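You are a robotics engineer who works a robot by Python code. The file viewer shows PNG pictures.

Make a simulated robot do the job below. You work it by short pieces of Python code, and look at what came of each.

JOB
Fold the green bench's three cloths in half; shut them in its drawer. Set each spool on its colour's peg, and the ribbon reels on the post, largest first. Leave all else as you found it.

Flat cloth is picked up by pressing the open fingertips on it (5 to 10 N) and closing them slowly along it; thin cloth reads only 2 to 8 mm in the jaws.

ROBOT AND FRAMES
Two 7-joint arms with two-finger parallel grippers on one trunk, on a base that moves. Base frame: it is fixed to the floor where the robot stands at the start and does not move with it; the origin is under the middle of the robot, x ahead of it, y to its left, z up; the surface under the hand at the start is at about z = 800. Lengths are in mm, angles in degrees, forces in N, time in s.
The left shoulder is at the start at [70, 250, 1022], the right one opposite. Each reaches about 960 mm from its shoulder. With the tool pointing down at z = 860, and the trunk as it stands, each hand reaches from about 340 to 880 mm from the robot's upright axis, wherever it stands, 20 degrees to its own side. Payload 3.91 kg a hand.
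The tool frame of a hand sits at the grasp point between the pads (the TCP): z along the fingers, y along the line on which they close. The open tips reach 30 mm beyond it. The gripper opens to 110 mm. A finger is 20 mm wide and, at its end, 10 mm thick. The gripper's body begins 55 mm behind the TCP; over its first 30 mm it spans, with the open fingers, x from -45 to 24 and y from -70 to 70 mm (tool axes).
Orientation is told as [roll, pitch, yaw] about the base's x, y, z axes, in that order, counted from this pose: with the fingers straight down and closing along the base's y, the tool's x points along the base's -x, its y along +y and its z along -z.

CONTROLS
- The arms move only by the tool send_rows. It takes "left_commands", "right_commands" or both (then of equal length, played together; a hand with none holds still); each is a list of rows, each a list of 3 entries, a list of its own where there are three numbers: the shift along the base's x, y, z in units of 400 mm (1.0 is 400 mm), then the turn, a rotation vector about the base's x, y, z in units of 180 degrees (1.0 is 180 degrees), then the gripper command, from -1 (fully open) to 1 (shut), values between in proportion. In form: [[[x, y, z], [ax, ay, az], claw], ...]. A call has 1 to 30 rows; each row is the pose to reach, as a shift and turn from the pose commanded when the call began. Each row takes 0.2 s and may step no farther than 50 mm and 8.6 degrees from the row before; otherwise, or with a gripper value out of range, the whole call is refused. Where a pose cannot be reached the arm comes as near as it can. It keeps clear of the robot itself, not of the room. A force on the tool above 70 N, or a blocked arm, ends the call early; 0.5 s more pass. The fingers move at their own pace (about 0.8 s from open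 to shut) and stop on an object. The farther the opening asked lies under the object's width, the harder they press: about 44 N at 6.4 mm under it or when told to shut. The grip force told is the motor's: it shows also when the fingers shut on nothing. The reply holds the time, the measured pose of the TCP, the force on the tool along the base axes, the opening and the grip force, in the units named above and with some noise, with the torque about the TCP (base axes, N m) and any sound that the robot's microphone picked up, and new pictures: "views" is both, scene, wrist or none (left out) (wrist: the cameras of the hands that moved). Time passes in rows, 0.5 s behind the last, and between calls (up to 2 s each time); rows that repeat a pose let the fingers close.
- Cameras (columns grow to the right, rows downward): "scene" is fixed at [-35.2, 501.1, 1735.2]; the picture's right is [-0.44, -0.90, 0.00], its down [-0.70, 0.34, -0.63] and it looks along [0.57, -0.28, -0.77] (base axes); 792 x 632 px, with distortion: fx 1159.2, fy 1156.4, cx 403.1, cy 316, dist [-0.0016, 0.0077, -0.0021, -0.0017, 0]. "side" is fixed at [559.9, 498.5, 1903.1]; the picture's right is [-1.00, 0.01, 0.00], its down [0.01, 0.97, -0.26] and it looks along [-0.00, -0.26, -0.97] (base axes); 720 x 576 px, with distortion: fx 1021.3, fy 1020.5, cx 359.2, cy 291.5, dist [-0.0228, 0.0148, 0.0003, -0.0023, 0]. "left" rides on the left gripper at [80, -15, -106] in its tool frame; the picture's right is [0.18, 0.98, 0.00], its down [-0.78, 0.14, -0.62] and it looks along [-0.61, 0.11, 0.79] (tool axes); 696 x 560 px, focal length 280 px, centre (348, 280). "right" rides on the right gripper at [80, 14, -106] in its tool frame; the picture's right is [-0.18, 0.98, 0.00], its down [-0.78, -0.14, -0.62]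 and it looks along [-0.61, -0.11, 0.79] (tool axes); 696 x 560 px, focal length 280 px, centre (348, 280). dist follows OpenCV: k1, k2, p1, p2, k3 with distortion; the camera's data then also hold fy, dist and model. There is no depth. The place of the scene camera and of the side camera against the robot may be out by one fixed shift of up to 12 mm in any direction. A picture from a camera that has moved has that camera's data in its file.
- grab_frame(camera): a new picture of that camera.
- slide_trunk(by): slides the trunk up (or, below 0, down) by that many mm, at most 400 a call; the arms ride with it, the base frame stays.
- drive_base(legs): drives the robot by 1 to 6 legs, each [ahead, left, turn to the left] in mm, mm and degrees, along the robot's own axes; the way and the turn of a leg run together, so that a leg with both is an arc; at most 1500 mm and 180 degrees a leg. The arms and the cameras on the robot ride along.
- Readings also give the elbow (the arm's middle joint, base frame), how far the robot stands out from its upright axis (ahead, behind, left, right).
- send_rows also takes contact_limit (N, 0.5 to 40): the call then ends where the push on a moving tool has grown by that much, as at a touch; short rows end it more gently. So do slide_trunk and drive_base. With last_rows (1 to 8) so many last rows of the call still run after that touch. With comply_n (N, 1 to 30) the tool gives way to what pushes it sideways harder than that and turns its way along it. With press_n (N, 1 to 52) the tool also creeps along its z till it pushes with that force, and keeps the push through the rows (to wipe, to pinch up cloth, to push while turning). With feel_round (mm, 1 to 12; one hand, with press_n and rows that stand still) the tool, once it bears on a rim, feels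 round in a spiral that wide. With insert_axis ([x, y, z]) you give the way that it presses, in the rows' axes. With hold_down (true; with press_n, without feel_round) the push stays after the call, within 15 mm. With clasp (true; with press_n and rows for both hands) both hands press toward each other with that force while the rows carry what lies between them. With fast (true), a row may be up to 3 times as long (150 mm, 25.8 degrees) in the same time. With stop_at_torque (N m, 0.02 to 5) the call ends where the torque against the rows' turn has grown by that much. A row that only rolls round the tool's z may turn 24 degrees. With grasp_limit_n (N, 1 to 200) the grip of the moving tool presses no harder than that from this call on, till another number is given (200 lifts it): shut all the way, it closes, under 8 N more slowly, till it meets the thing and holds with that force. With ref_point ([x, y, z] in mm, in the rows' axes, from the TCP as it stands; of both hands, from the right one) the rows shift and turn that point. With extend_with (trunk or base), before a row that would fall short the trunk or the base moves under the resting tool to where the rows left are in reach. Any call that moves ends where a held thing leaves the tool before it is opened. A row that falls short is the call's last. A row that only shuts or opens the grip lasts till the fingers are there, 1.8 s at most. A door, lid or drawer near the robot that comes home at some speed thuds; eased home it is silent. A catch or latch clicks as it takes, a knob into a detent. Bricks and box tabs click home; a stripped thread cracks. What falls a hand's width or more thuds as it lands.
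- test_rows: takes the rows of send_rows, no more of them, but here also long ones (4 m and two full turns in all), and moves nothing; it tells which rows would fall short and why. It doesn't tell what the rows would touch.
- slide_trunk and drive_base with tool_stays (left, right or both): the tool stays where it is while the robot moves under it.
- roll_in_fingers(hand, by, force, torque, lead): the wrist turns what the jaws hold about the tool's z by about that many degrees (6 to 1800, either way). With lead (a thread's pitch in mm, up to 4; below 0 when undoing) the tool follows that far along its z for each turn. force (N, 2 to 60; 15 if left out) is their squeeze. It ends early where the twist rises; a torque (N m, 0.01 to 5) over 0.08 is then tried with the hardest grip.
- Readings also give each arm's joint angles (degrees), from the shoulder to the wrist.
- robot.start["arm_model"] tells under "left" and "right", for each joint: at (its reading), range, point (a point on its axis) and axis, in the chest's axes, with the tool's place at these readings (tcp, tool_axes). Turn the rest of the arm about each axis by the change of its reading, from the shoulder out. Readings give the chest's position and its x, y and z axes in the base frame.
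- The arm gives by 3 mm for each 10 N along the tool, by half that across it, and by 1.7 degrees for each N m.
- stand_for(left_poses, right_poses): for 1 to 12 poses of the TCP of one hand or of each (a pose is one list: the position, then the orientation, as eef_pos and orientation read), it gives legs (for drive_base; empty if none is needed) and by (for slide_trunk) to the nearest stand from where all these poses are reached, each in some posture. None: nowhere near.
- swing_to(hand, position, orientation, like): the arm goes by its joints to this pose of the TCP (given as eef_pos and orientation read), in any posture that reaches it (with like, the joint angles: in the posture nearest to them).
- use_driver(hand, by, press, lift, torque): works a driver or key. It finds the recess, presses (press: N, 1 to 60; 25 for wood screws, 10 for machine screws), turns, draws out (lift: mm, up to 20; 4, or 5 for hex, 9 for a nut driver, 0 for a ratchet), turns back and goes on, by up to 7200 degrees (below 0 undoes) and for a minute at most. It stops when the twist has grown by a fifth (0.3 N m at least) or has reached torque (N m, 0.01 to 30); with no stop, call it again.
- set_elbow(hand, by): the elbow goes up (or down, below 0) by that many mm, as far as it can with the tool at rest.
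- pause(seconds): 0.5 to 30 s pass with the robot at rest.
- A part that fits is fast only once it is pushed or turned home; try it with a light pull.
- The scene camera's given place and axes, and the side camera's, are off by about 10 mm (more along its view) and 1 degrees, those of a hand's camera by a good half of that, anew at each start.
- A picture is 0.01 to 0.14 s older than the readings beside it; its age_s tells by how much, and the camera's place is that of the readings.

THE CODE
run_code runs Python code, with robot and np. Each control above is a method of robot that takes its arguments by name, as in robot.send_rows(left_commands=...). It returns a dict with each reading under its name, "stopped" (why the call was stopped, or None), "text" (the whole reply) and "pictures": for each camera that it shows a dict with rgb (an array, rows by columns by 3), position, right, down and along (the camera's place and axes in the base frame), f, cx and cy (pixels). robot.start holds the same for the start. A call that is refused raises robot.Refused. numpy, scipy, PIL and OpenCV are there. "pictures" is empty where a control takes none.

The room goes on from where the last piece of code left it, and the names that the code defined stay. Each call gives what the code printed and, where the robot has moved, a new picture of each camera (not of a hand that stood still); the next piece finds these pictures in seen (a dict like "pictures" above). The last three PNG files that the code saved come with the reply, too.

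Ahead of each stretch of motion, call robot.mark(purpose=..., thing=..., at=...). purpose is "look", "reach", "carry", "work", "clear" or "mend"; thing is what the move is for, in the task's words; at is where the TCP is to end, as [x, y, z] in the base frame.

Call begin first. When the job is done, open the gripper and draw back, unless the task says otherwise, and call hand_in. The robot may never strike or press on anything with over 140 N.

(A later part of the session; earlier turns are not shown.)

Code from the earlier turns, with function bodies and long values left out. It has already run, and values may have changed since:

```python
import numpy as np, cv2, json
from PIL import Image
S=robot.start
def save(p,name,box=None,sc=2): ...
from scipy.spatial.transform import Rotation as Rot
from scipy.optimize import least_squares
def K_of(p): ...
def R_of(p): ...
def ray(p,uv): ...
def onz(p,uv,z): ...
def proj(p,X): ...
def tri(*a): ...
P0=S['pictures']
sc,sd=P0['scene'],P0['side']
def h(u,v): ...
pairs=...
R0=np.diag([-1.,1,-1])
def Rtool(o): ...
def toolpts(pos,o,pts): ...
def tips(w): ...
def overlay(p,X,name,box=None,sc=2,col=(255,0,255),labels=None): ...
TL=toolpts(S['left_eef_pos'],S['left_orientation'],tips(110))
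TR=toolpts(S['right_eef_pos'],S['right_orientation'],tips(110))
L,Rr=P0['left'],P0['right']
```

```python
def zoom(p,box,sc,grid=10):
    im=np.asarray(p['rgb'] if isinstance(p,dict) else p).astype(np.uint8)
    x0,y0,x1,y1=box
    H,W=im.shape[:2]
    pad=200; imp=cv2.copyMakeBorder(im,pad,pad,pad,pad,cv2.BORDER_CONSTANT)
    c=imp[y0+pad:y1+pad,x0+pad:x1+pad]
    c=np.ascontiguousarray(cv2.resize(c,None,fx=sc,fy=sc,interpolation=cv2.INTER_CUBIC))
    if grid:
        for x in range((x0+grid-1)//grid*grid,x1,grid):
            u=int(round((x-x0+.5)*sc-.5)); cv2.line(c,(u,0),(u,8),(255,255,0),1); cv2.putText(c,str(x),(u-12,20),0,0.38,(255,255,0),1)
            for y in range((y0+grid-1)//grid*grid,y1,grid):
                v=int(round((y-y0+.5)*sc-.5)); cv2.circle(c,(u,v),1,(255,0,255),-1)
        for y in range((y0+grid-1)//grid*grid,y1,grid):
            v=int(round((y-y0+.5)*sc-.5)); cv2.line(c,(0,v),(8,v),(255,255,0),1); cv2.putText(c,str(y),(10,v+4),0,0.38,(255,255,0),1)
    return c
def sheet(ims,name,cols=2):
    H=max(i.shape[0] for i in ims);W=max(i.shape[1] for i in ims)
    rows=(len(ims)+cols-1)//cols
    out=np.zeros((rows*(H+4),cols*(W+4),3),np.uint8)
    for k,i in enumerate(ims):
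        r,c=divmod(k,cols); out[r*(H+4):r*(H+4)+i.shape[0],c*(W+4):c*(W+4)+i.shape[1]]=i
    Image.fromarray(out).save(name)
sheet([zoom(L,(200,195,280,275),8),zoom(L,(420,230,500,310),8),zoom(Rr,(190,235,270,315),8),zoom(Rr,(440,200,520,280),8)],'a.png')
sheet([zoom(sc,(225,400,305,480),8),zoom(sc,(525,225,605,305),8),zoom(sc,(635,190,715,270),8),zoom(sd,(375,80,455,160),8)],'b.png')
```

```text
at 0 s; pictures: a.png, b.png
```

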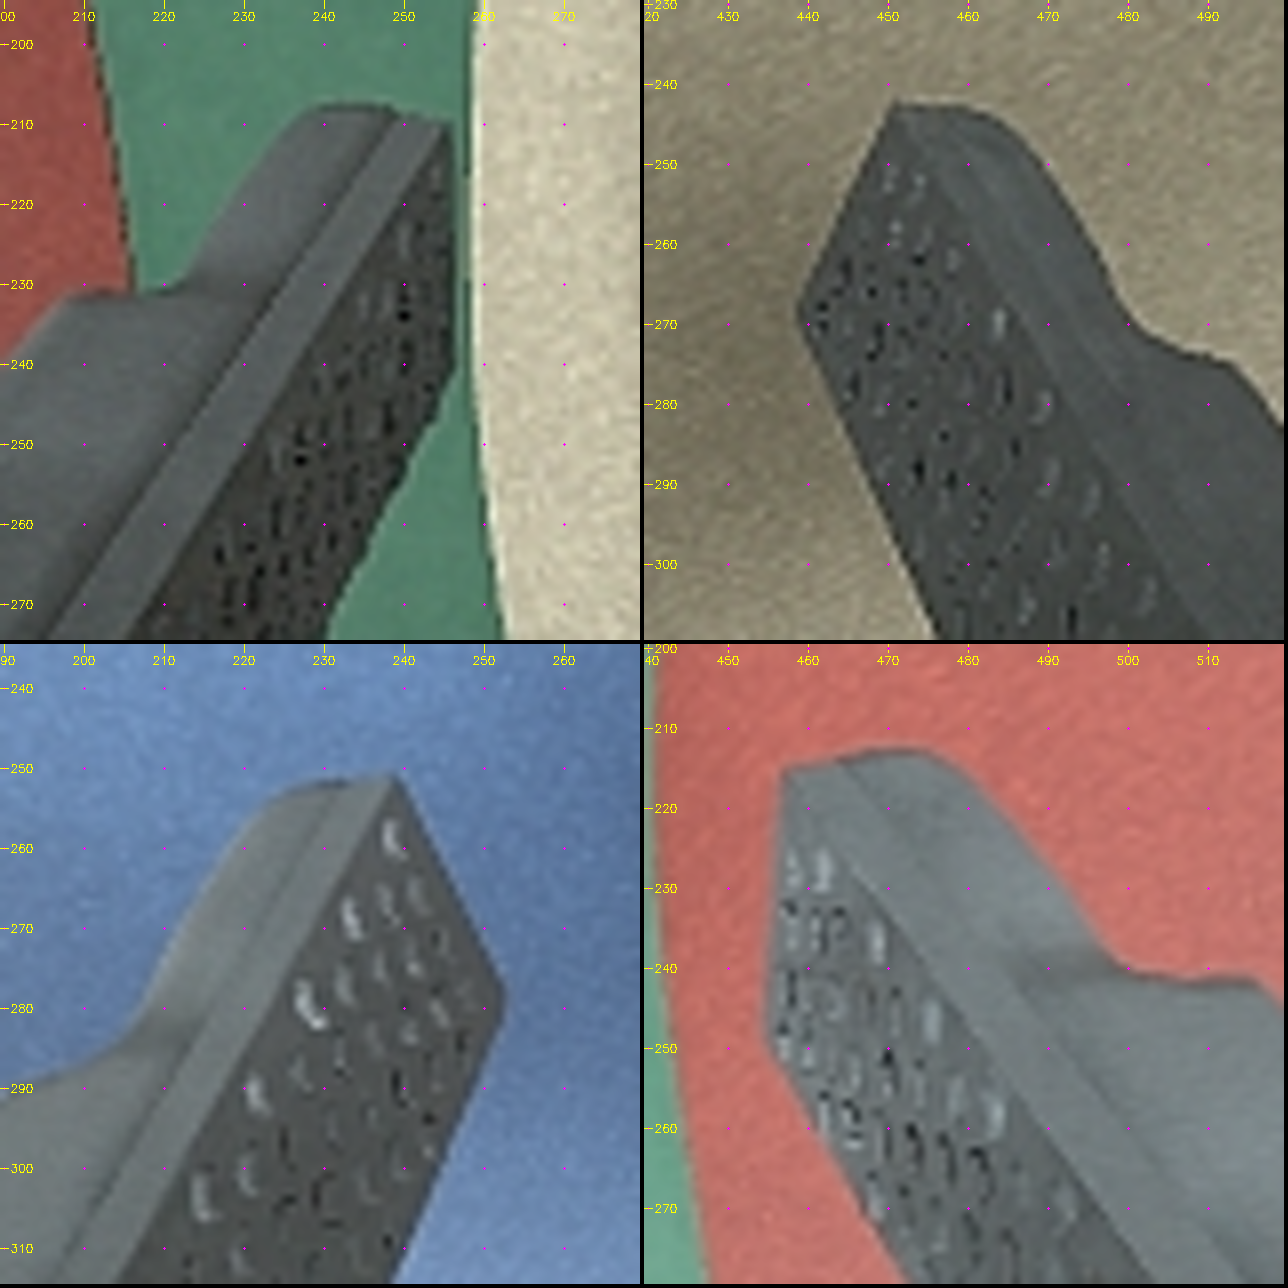

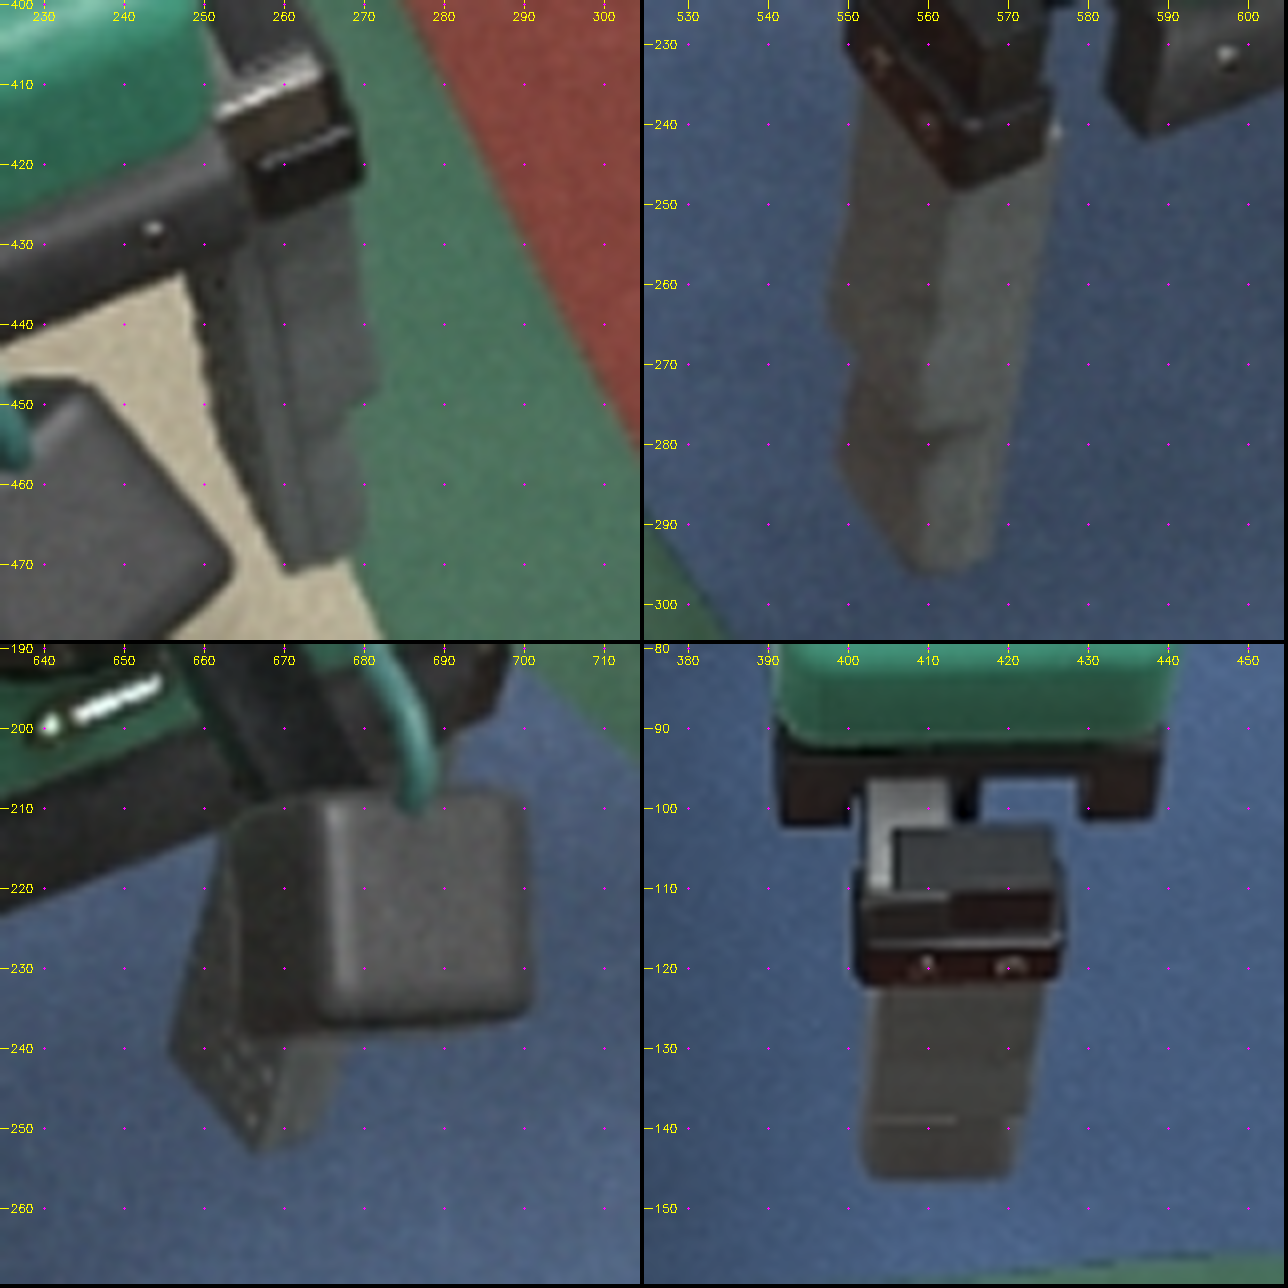

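```python
import copy
CAMS=['scene','side','left','right']
CAL={c:np.zeros(6) for c in CAMS}   # shift in cam axes (mm), rotvec in cam axes (deg)
def cal(p,c,d=None,off=None):
    d=CAL[c] if d is None else d
    q=dict(p); R=R_of(p); U,_,Vt=np.linalg.svd(R); R=U@Vt
    q['position']=np.array(p['position'],float)+R@d[:3]+(0 if off is None else off)
    R2=R@Rot.from_rotvec(np.radians(d[3:])).as_matrix()
    q['right'],q['down'],q['along']=R2.T
    return q
def fproj(p,X):
    c=(np.array(X,float).reshape(-1,3)-p['position'])@R_of(p)
    x=c[:,0]/c[:,2];y=c[:,1]/c[:,2]
    if 'dist' in p:
        k1,k2,p1,p2,k3=p['dist'];r2=x*x+y*y;f=1+k1*r2+k2*r2*r2+k3*r2**3
        x,y=x*f+2*p1*x*y+p2*(r2+2*x*x),y*f+p1*(r2+2*y*y)+2*p2*x*y
    return np.stack([p['f']*x+p['cx'],p.get('fy',p['f'])*y+p['cy']],1)
PICS={}   # name -> (cam, pic, offset key)
POSES={}  # offset key -> (pos, ori)
OBS=[]    # (picname, point, uv, sigma) ; point: name or ('T',posekey,xyz or name)
PRI=[]    # (point, axis, value or ('table',dz), sigma)
TP={'s1':[24,-50,-60],'s2':[24,-28,-60]}
def addpic(name,cam,p,key=None): PICS[name]=(cam,p,key)
def addpose(key,r,hand): POSES[key]=(np.array(r[hand+'_eef_pos'],float),np.array(r[hand+'_orientation'],float))
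PT={}; TABLE=[800.]; OFF={}
TABLE_PRI=[800.,6.]
def solve(verbose=True,offsig=2.0):
    names=sorted({o[1] for o in OBS if isinstance(o[1],str)})
    for n in names:
        if n not in PT:
            a=[(cal(PICS[o[0]][1],PICS[o[0]][0]),o[2]) for o in OBS if o[1]==n]
            PT[n]=tri(*a)[0] if len(a)>1 else onz(*a[0],TABLE[0])
    keys=sorted(POSES); tn=sorted(TP)
    x0=np.r_[np.concatenate([CAL[c] for c in CAMS]),TABLE[0],np.concatenate([OFF.get(k,np.zeros(3)) for k in keys]),np.concatenate([TP[n] for n in tn]),np.concatenate([PT[n] for n in names])]
    def unpack(x):
        C={c:x[6*i:6*i+6] for i,c in enumerate(CAMS)}; t=x[24]; i=25
        O={k:x[i+3*j:i+3*j+3] for j,k in enumerate(keys)}; i+=3*len(keys)
        T={k:x[i+3*j:i+3*j+3] for j,k in enumerate(tn)}; i+=3*len(tn)
        P={k:x[i+3*j:i+3*j+3] for j,k in enumerate(names)}
        return C,t,O,T,P
    RT={k:Rtool(POSES[k][1]) for k in keys}
    def res(x,det=False):
        C,t,O,T,P=unpack(x); r=[];D=[]
        Q={n:cal(p,c,C[c],O[k] if k else None) for n,(c,p,k) in PICS.items()}
        for pn,pt,uv,s in OBS:
            if isinstance(pt,str): X=P[pt]
            else:
                l=pt[2]
                if isinstance(l,str): l=T[l[:-1]]*np.array([1,1 if l[-1]=='-' else -1,1])
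                X=POSES[pt[1]][0]+O[pt[1]]+RT[pt[1]]@np.array(l,float)
            e=fproj(Q[pn],X)[0]-uv; r+=list(e/s); D.append((pn,pt,e))
        if det: return D
        for c in CAMS:
            sg=np.array([13,13,20,1,1,1.]) if c in('scene','side') else np.array([5,5,9,.6,.6,.6])
            r+=list(C[c]/sg)
        r.append((t-TABLE_PRI[0])/TABLE_PRI[1])
        for k in keys: r+=list(O[k]/offsig)
        for k in tn: r+=list((T[k]-np.array([24,T[k][1],-62]))/np.array([3,1,8]))
        for n,ax,v,s in PRI:
            if n in P:
                if isinstance(v,tuple): v=(t+v[1]) if v[0]=='table' else P[v[0]][ax]+v[1]
                r.append((P[n][ax]-v)/s)
        return np.array(r)
    s=least_squares(res,x0,loss='soft_l1',f_scale=2.0,x_scale='jac')
    C,t,O,T,P=unpack(s.x); CAL.update(C);TABLE[0]=t;OFF.update(O);TP.update(T);PT.update(P)
    if verbose:
        print('cost',s.cost,'table',t); 
        for c in CAMS: print(c,np.round(C[c],2).tolist())
        print('off',O,T)
        for pn,pt,e in res(s.x,True):
            if np.linalg.norm(e)>1.5: print('  big',pn,pt,e)
    return s
addpose('L0',S,'left');addpose('R0',S,'right')
addpic('sc0','scene',sc);addpic('sd0','side',sd);addpic('L0','left',L,'L0');addpic('R0','right',Rr,'R0')
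for k,(a,b) in pairs.items():
    if k in('grey',): continue
    OBS+= [('sc0',k,h(*a),.7),('sd0',k,h(*b),.7)]
for k,a in {'redNL':(371,82),'creamNR':(510,80),'creamNL':(1297,192),'post_bot':(38,760),'purple_top':(108,814)}.items(): OBS.append(('L0',k,h(*a),.8))
for k,a in {'blueNL':(758,86),'blueFL':(829,641),'redFR':(902,621),'redNR':(891,20),'blueNR':(96,300)}.items(): OBS.append(('R0',k,h(*a),.8))
for k in ['redFR','redNR','redNL','redFL','blueFL','blueNL','creamNR','creamNL','blueNR']: PRI.append((k,2,('table',1.5),.7))
w=9
OBS+=[('L0',('T','L0',(w,-55,30)),(255.8,209.5),1.),('L0',('T','L0',(-w,-55,30)),(256.5,240.5),1.5),('L0',('T','L0',(w,55,30)),(450.8,242),1.),('L0',('T','L0',(-w,55,30)),(438.3,268.7),1.5)]
OBS+=[('R0',('T','R0',(w,-55,30)),(239,250.7),1.),('R0',('T','R0',(-w,-55,30)),(253,278.5),1.5),('R0',('T','R0',(w,55,30)),(456.7,215),1.),('R0',('T','R0',(-w,55,30)),(454.5,249),1.5)]
for pn,l in (('L0',[(396,645),(564,665),(930,709),(1066,726)]),('R0',[(269,831),(441,814),(906,764),(1124,742)])):
    for n,a in zip(['s1-','s2-','s2+','s1+'],l): OBS.append((pn,('T',pn,n),h(*a),1.))
OBS+=[('sc0',('T','L0',(w,-55,30)),(260.5,471.3),1.),('sc0',('T','R0',(w,-55,30)),(666.5,253.2),1.),('sc0',('T','R0',(-w,-55,30)),(655.5,240.5),1.),('sc0',('T','R0',(w,55,30)),(567.5,294),1.5),
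      ('sd0',('T','R0',(0,64,29)),(411.3,146.5),1.),('sc0',('T','L0','s1-'),(243.8,428.7),1.),('sc0',('T','R0','s1+'),(597.3,231.7),1.)]
s=solve()
for k,v in PT.items(): print(k,v)
```

```text
cost 18.06660541762338 table 800.3262364346971
scene [16.48, 8.55, -2.89, -0.99, 0.24, 0.39]
side [-5.24, -12.48, 15.01, 0.23, 0.03, 0.39]
left [-2.41, 2.82, -3.69, 0.42, 0.04, 0.02]
right [-0.23, -2.33, 12.69, 0.27, 0.59, 0.11]
off {'L0': array([-0.3, -1.3,  2.2]), 'R0': array([ 0.5,  1.9, -2. ])} {'s1': array([ 22.1, -45.4, -62.9]), 's2': array([ 22.3, -24.7, -63. ])}
  big L0 ('T', 'L0', (-9, 55, 30)) [ 0.9 -1.4]
blueFL [668.8  44.2 802. ]
blueNL [421.1  29.3 802.2]
blueNR [ 439.2 -215.1  801.8]
blue_sp [759.  -97.7 845.8]
boardFL [778.4 413.9 814.7]
boardFR [810.8  30.3 815. ]
boardNR [723.   24.7 816.7]
creamNL [369.4 602.3 801.8]
creamNR [387.3 355.7 801.9]
mauve [ 799.9 -158.9  821.6]
post_bot [763.5  68.5 817.8]
post_top [762.8  68.  896.8]
purp_sp [723.8 -39.1 846.1]
purple_top [757.8 135.  850.1]
redFL [644.9 330.4 802. ]
redFR [661.8  84.9 801.8]
redNL [395.4 315.3 801.6]
redNR [413.2  69.5 801.4]
red_sp [811.8 -81.3 845.7]
red_top [736.2 381.2 849.4]
yellowpeg_top [741.  332.2 848.7]
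at 0 s; pictures: none, as the robot has not moved
```

```python
SC=cal(sc,'scene');SD=cal(sd,'side');LC=cal(L,'left',off=OFF['L0']);RC=cal(Rr,'right',off=OFF['R0'])
def top(p,z,xr=(300,900),yr=(-350,750),s=1.3,grid=50):
    xs=np.arange(xr[1],xr[0],-1/s); ys=np.arange(yr[1],yr[0],-1/s)
    Y,X=np.meshgrid(ys,xs); Pn=np.stack([X.ravel(),Y.ravel(),np.full(X.size,z)],1)
    uv=fproj(p,Pn); bad=((Pn-p['position'])@p['along'])<=1; uv[bad]=-10
    im=cv2.remap(np.asarray(p['rgb']).astype(np.uint8),uv[:,0].reshape(X.shape).astype(np.float32),uv[:,1].reshape(X.shape).astype(np.float32),cv2.INTER_CUBIC)
    if grid:
      for x in range(-(-xr[0]//grid)*grid,xr[1],grid):
        v=int((xr[1]-x)*s); cv2.putText(im,str(x),(2,v+4),0,.4,(255,255,0),1)
        for y in range(-(-yr[0]//grid)*grid,yr[1],grid):
            u=int((yr[1]-y)*s); cv2.circle(im,(u,v),1,(255,0,255),-1)
      for y in range(-(-yr[0]//grid)*grid,yr[1],grid): cv2.putText(im,str(y),(int((yr[1]-y)*s)-12,12),0,.4,(255,255,0),1)
    return im
sheet([top(SC,801),top(SD,801)],'a.png',1)
sheet([top(LC,801),top(RC,801)],'b.png',1)
sheet([zoom(sc,(405,480,565,600),5),zoom(sd,(470,240,570,370),5)],'c.png')
```

```text
at 0 s; pictures: a.png, b.png, c.png
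```

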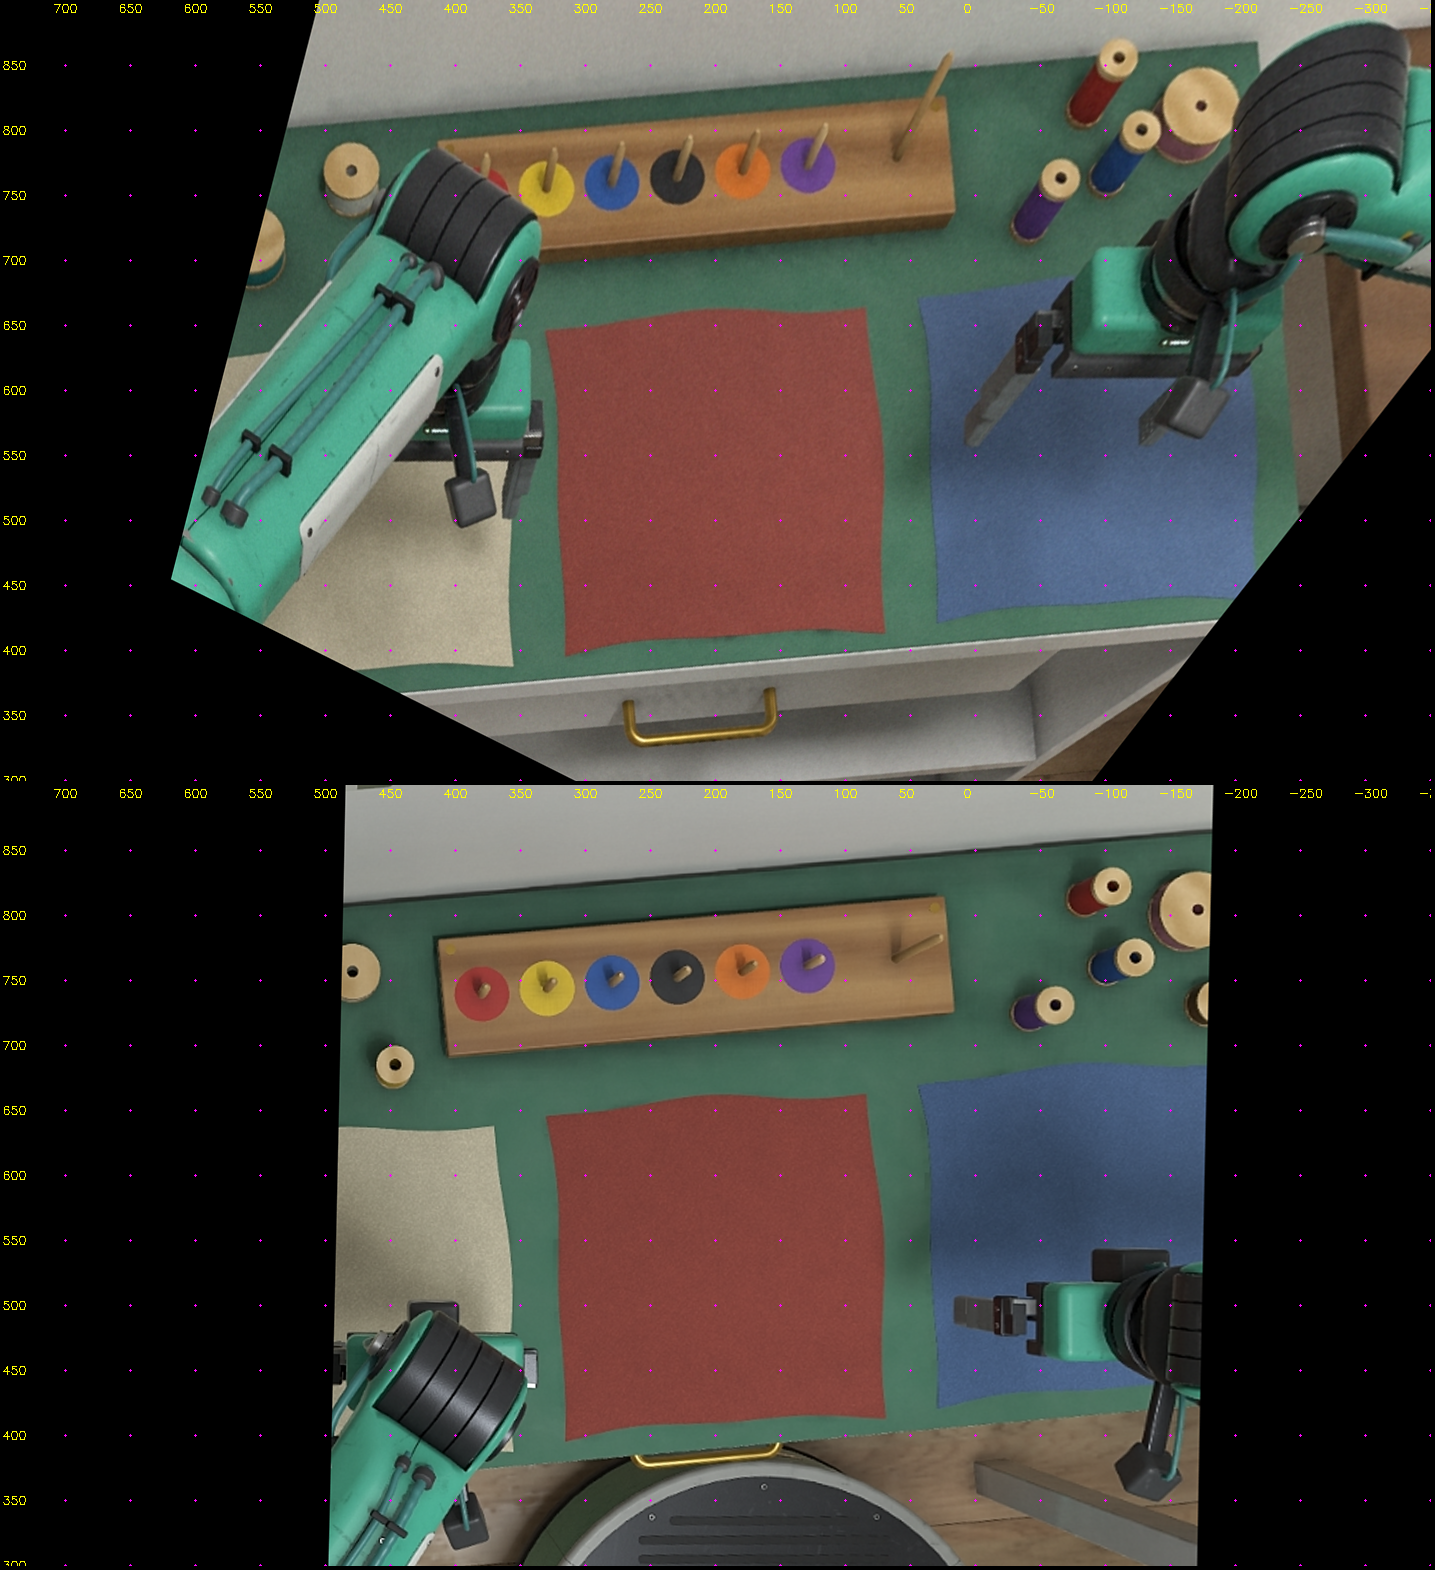

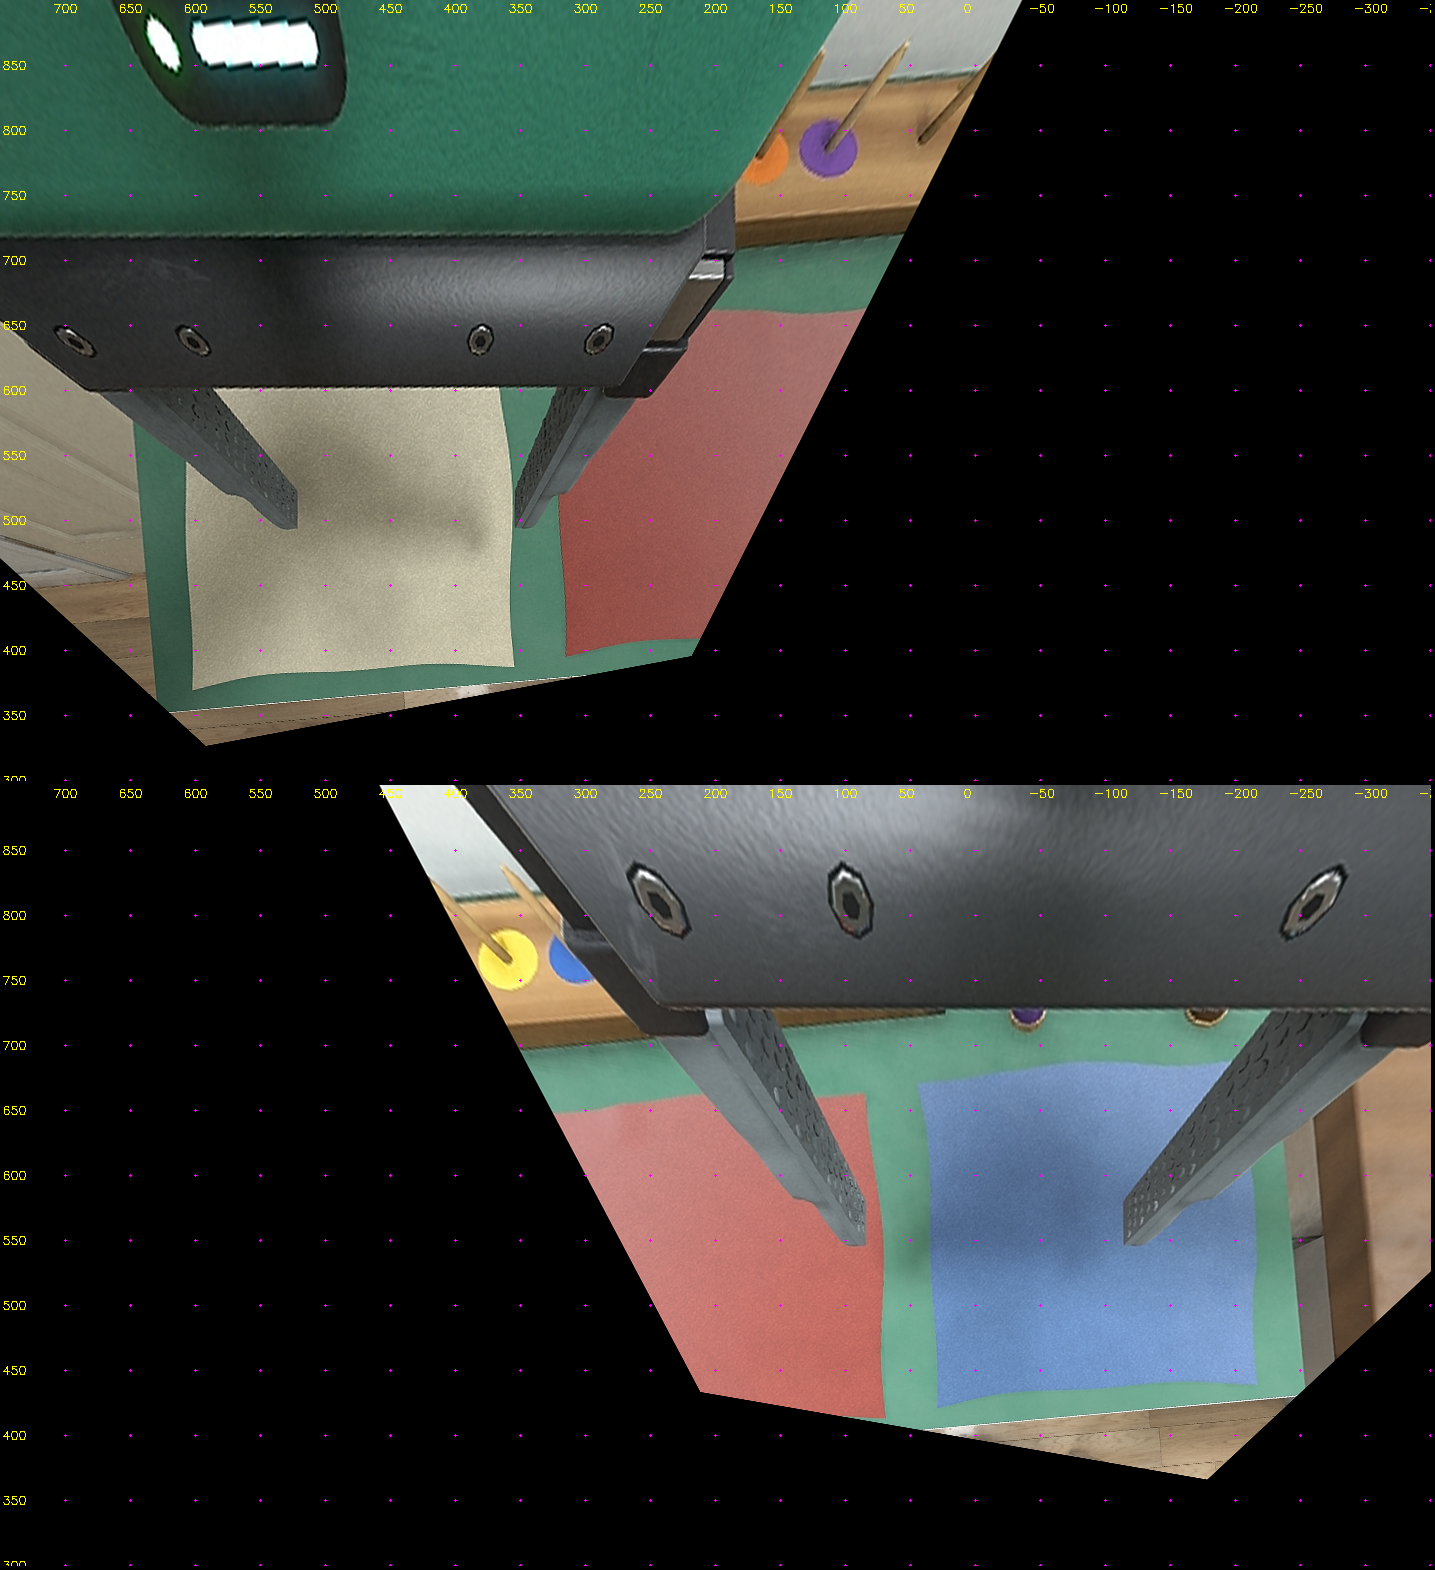

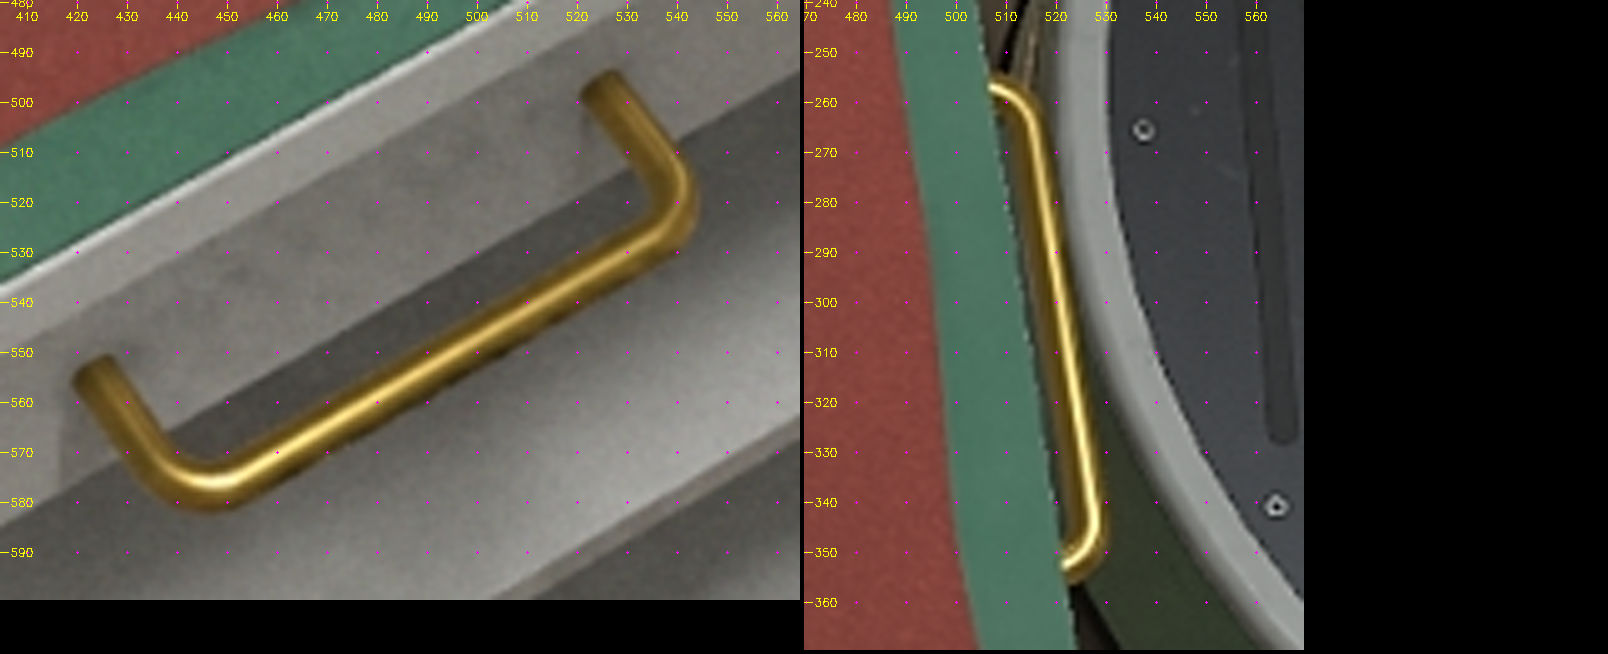

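```python
a=tri((SC,(441.5,580.5)),(SD,(528.7,352.7)));b=tri((SC,(545.5,521.7)),(SD,(514,257.3)));print(a,b)
e1=onz(LC,h(320,2),800);e2=onz(LC,h(1388,139),800);e3=onz(RC,h(2,290),800);e4=onz(RC,h(790,2),800)
print(e1,e2,e3,e4)
E=np.array([e1,e2,e3,e4]);k=np.polyfit(E[:,1],E[:,0],1);print(k,np.degrees(np.arctan(-k[0])))
TH=np.degrees(np.arctan(-k[0]))
U=np.array([np.cos(np.radians(TH)),np.sin(np.radians(TH)),0]);V=np.array([-U[1],U[0],0]);Z=np.array([0,0,1.])
hm=(a[0]+b[0])/2
O_=np.array([np.polyval(k,hm[1]),hm[1],0]); O_=O_+V*((hm-O_)@V)
def B(u,v,z): return O_+u*U+v*V+z*Z
def toB(X): X=np.array(X,float); return np.stack([(X-O_)@U,(X-O_)@V,X[...,2]],-1)
print('O',O_,'handle',toB(a[0]),toB(b[0]))
def onu(p,uv,u):
    o,v=ray(p,uv); return o+v*(u-(o-O_)@U)/(v@U)
print('handle root',toB(onz(SC,(423.5,554),hm[2])),toB(onz(SC,(525,497),hm[2])))
ur=toB(onz(SC,(423.5,554),hm[2]))[0]
for nm,uv in [('front bottom',(410,582.5)),('front bottom2',(560,496)),('front BR',h(1388,840)),('front TR',h(1411,770))]: print(nm,toB(onu(SC,uv,ur)))
print('slab bottom',toB(onu(SC,(410,546),0)), 'slab top',toB(onu(SC,(410,535),0)))
for k_,v in PT.items(): print(k_,toB(v))
print('back edge',toB(onz(SC,h(1170,122),800)),toB(onz(SC,h(2,612),800)),toB(onz(SD,h(210,200),800)),toB(onz(SD,h(250,1100),800)))
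print('corners',toB(e2),toB(e3))
print('robot',toB([0,0,0]))
save(sc,'a.png',(380,330,792,632),3)
```

```text
(array([362.9, 245.1, 720.9]), [0.0, 0.0]) (array([372.8, 126.7, 720.3]), [1.2, 1.2])
[380.3 303.9 800. ] [352.4 620.2 800. ] [ 430.4 -247.4  800. ] [404.4  41.  800. ]
[ -0.1 408. ] 5.148976861640844
O [391.1 188.    0. ] handle [-23.   59.4 720.9] [-23.8 -59.4 720.3]
handle root [  9.2  59.2 720.6] [  9.  -59.4 720.6]
front bottom [  9.2  74.1 674.7]
front bottom2 [   9.2 -108.3  676.5]
front BR [   9.2 -288.   675.8]
front TR [   9.2 -286.2  743.7]
slab bottom [ -0.   80.3 774.5] slab top [ -0.   80.4 796. ]
blueFL [ 263.7 -168.1  802. ]
blueNL [  15.6 -160.7  802.2]
blueNR [  11.7 -405.8  801.8]
blue_sp [ 340.8 -317.6  845.8]
boardFL [406.  190.2 814.7]
boardFR [ 403.8 -194.7  815. ]
boardNR [ 315.9 -192.4  816.7]
creamNL [ 15.6 414.5 801.8]
creamNR [ 11.3 167.4 801.9]
mauve [ 376.  -382.2  821.6]
post_bot [ 360.2 -152.4  817.8]
post_top [ 359.4 -152.9  896.8]
purp_sp [ 311.  -256.1  846.1]
purple_top [360.4 -85.7 850.1]
redFL [265.6 119.  802. ]
redFR [ 260.4 -126.9  801.8]
redNL [ 15.7 126.4 801.6]
redNR [  11.4 -120.   801.4]
red_sp [ 394.8 -306.   845.7]
red_top [361.  161.4 849.4]
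yellowpeg_top [361.4 112.2 848.7]
back edge [ 438.9 -446.6  800. ] [442.2 301.9 800. ] [ 437.6 -278.9  800. ] [440.5 234.  800. ]
corners [  0.2 433.9 800. ] [   0.1 -437.2  800. ]
robot [-406.4 -152.2    0. ]
at 0 s; pictures: a.png
```

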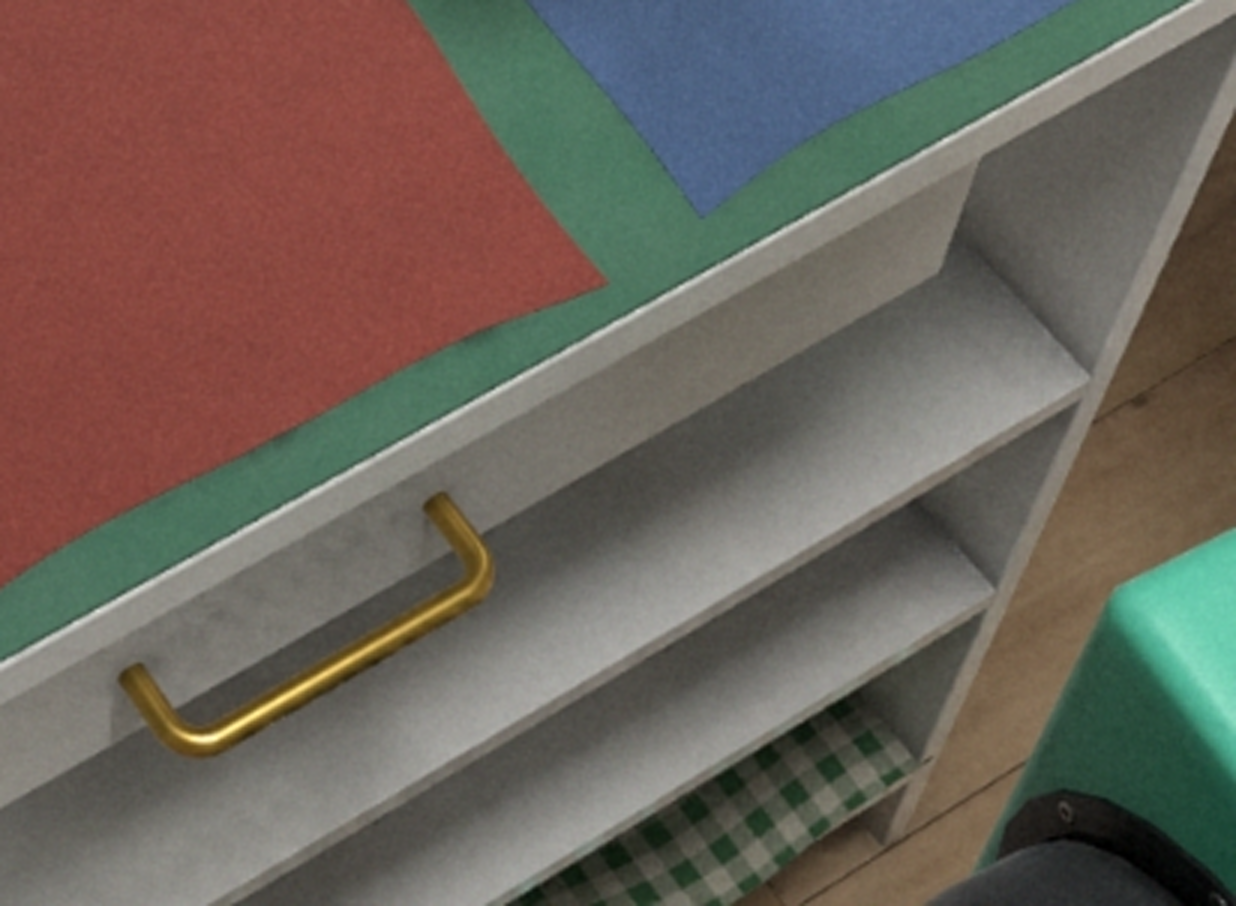

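```python
def topB(p,z,ur=(-60,460),vr=(-470,470),s=1.5,grid=50):
    us=ur[1]-np.arange(int((ur[1]-ur[0])*s))/s; vs=vr[1]-np.arange(int((vr[1]-vr[0])*s))/s
    Vv,Uu=np.meshgrid(vs,us); Pn=O_+Uu.reshape(-1,1)*U+Vv.reshape(-1,1)*V+z*Z
    uv=fproj(p,Pn); uv[((Pn-p['position'])@p['along'])<=1]=-10
    im=cv2.remap(np.asarray(p['rgb']).astype(np.uint8),uv[:,0].reshape(Uu.shape).astype(np.float32),uv[:,1].reshape(Uu.shape).astype(np.float32),cv2.INTER_CUBIC)
    if grid:
      for x in range(-(-ur[0]//grid)*grid,ur[1],grid):
        r=int(round((ur[1]-x)*s)); cv2.putText(im,str(x),(2,r+4),0,.4,(255,255,0),1)
        for y in range(-(-vr[0]//grid)*grid,vr[1],grid): cv2.circle(im,(int(round((vr[1]-y)*s)),r),1,(255,0,255),-1)
      for y in range(-(-vr[0]//grid)*grid,vr[1],grid): cv2.putText(im,str(y),(int((vr[1]-y)*s)-12,12),0,.4,(255,255,0),1)
    return im
im=topB(SD,802,(0,290),(-150,150),2,0).astype(int); m=(im[...,0]>im[...,1]+25)
for v in (-110,-100,-50,0,50,100,110):
    r=np.where(m[:,int((150-v)*2)])[0]; print('red v',v,290-r.max()/2,290-r.min()/2,290-(r.max()+r.min())/4)
for u in (20,138,255):
    c=np.where(m[int((290-u)*2)])[0]; print('u',u,150-c.max()/2,150-c.min()/2)

ST=[S]
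def cur(hand): r=ST[0]; return np.array(r[hand+'_eef_pos'],float),Rot.from_euler('xyz',r[hand+'_orientation'],degrees=True)
GW={'left':110.,'right':110.}
def ori(yaw=0,pitch=0,roll=0):
    # yaw about z in the bench frame; then pitch about bench v, roll about bench u
    return Rot.from_euler('z',TH,degrees=True)*Rot.from_euler('x',roll,degrees=True)*Rot.from_euler('y',pitch,degrees=True)*Rot.from_euler('z',yaw,degrees=True)
def claw(w): return float(np.clip(1-2*w/110.,-1,1))
from scipy.spatial.transform import Slerp
from scipy.ndimage import gaussian_filter1d
def plan(wps,v=36.,w=7.,blend=25.,nmin=2,ease=True,start=None):
    # wps: {hand:[(pos,rot,width),...]} ; v: mm a row (number or list per segment)
    hands=list(wps); n=len(wps[hands[0]]); vs=np.broadcast_to(np.array(v,float),(n,))
    W={}
    for hd in hands:
        p,r=cur(hd) if start is None else start[hd][:2]; l=[(p,r,GW[hd] if start is None else start[hd][2])]
        for q in wps[hd]:
            l.append((l[-1][0] if q[0] is None else np.array(q[0],float),l[-1][1] if q[1] is None else q[1],l[-1][2] if q[2] is None else q[2]))
        W[hd]=l
    cost=[max(max(np.linalg.norm(W[hd][i+1][0]-W[hd][i][0])/vs[i],np.degrees((W[hd][i+1][1]*W[hd][i][1].inv()).magnitude())/w,.3) for hd in hands) for i in range(n)]
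    cs=np.r_[0,np.cumsum(cost)]; T=cs[-1]
    M=600; t=np.linspace(0,T,M); out={}
    N=max(nmin,int(np.ceil(T+(1.5 if ease else 0))))
    if ease:
        k=np.arange(N)+.5; sp=np.minimum(1,np.minimum(k,N-k)/1.5*0.85+0.15); ts=np.cumsum(sp)/sp.sum()*T
    else: ts=np.arange(1,N+1)/N*T
    for hd in hands:
        Pp=np.array([q[0] for q in W[hd]]); D=np.stack([np.interp(t,cs,Pp[:,j]) for j in range(3)],1)
        sig=blend/np.mean(vs)/2/(T/(M-1))
        if n>1 and sig>0.5:
            k=min(M-1,int(4*sig)+1); E=np.r_[2*D[0]-D[k:0:-1],D,2*D[-1]-D[-2:-k-2:-1]]; D=gaussian_filter1d(E,sig,axis=0)[k:k+M]
        sl=Slerp(cs,Rot.concatenate([q[1] for q in W[hd]])); ws=[q[2] for q in W[hd]]
        out[hd]=[(np.array([np.interp(x,t,D[:,j]) for j in range(3)]),sl([min(x,T)])[0],float(np.interp(x,cs,ws))) for x in ts]
        out[hd][-1]=W[hd][-1]
    return out
def torows(seq,base):
    p0,r0=base
    return [[((p-p0)/400).tolist(),((r*r0.inv()).as_rotvec()/np.pi).tolist(),claw(w)] for p,r,w in seq]
def show(r,hands=('left','right')):
    for hd in hands:
        print(hd,'B',toB(r[hd+'_eef_pos']),'ori',r[hd+'_orientation'],'F',r[hd+'_ft_force'],'T',r[hd+'_wrist_torque'],'w',r[hd+'_gripper_width'],'g',r[hd+'_finger_force'])
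    if r['stopped']: print('STOPPED',r['stopped'])
    known=set(r)|{'robot x, y, heading'}
    for ln in r['text'].split('\n'):
        k=ln.split(':')[0]
        if k not in known or k in('sound','sounds','heard'): print('  >',ln)
def run(seqs,quiet=False,**kw):
    hands=list(seqs); N=len(seqs[hands[0]]); base={hd:cur(hd) for hd in hands}; i=0
    nch=(N+29)//30; step=-(-N//nch)
    while i<N:
        ch={hd:seqs[hd][i:i+step] for hd in hands}
        k=dict(kw)
        if i+step<N: k.pop('views',None)
        r=robot.send_rows(**{hd+'_commands':torows(ch[hd],base[hd]) for hd in hands},**k); ST[0]=r
        for hd in hands: GW[hd]=ch[hd][-1][2]; base[hd]=ch[hd][-1][:2]
        if r['stopped']: break
        i+=step
    if not quiet: show(r,hands)
    return r
def test(seqs):
    hands=list(seqs); N=len(seqs[hands[0]]); idx=np.unique(np.linspace(0,N-1,min(N,30)).round().astype(int))
    r=robot.test_rows(**{hd+'_commands':torows([seqs[hd][i] for i in idx],cur(hd)) for hd in hands}); print(r['text']); return r
def hold(hands,ws):
    return {hd:[cur(hd)+(w,) for w in ws] for hd in hands}
for yr in (90,-90):
  print('--- right yaw',yr)
  for v0 in (0,-287):
    test({'left':[(B(139,v0+100,860),ori(-90),50),(B(139,v0+100,832),ori(-90),50),(B(160,v0+100,965),ori(-90),50),(B(45,v0+100,835),ori(-90,-25),50)],'right':[(B(139,v0-100,860),ori(yr),50),(B(139,v0-100,832),ori(yr),50),(B(160,v0-100,965),ori(yr),50),(B(45,v0-100,835),ori(yr,-25),50)]})
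```

```text
red v -110 13.0 260.0 136.5
red v -100 14.5 260.0 137.25
red v -50 20.5 265.0 142.75
red v 0 20.0 271.0 145.5
red v 50 23.0 267.5 145.25
red v 100 20.5 265.5 143.0
red v 110 18.5 266.0 142.25
u 20 -119.5 126.0
u 138 -130.0 120.5
u 255 -127.0 117.5
--- right yaw 90
right hand would fall short: row 1, 2, 3, 4 (row 1: joint 7 at its end (1 is at the shoulder); short by 27.0 mm and 19.0 degrees; another posture of the arm reaches the last pose; with extend_with the robot looks for a place from which the rows are in reach)
left hand would fall short: row 1, 2, 3, 4 (row 1: joint 1, 2 at its end (1 is at the shoulder); short by 110.0 mm and 22.0 degrees; another posture of the arm reaches the last pose; with extend_with the robot looks for a place from which the rows are in reach)
right hand would fall short: row 1, 2, 3, 4 (row 1: joint 7 at its end (1 is at the shoulder); short by 66.0 mm and 32.0 degrees; another posture of the arm reaches the last pose; with extend_with the robot looks for a place from which the rows are in reach)
--- right yaw -90
every row is in reach
left hand would fall short: row 1, 2, 3, 4 (row 1: joint 1, 2 at its end (1 is at the shoulder); short by 110.0 mm and 22.0 degrees; another posture of the arm reaches the last pose; with extend_with the robot looks for a place from which the rows are in reach)
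at 0 s; pictures: scene, side
```

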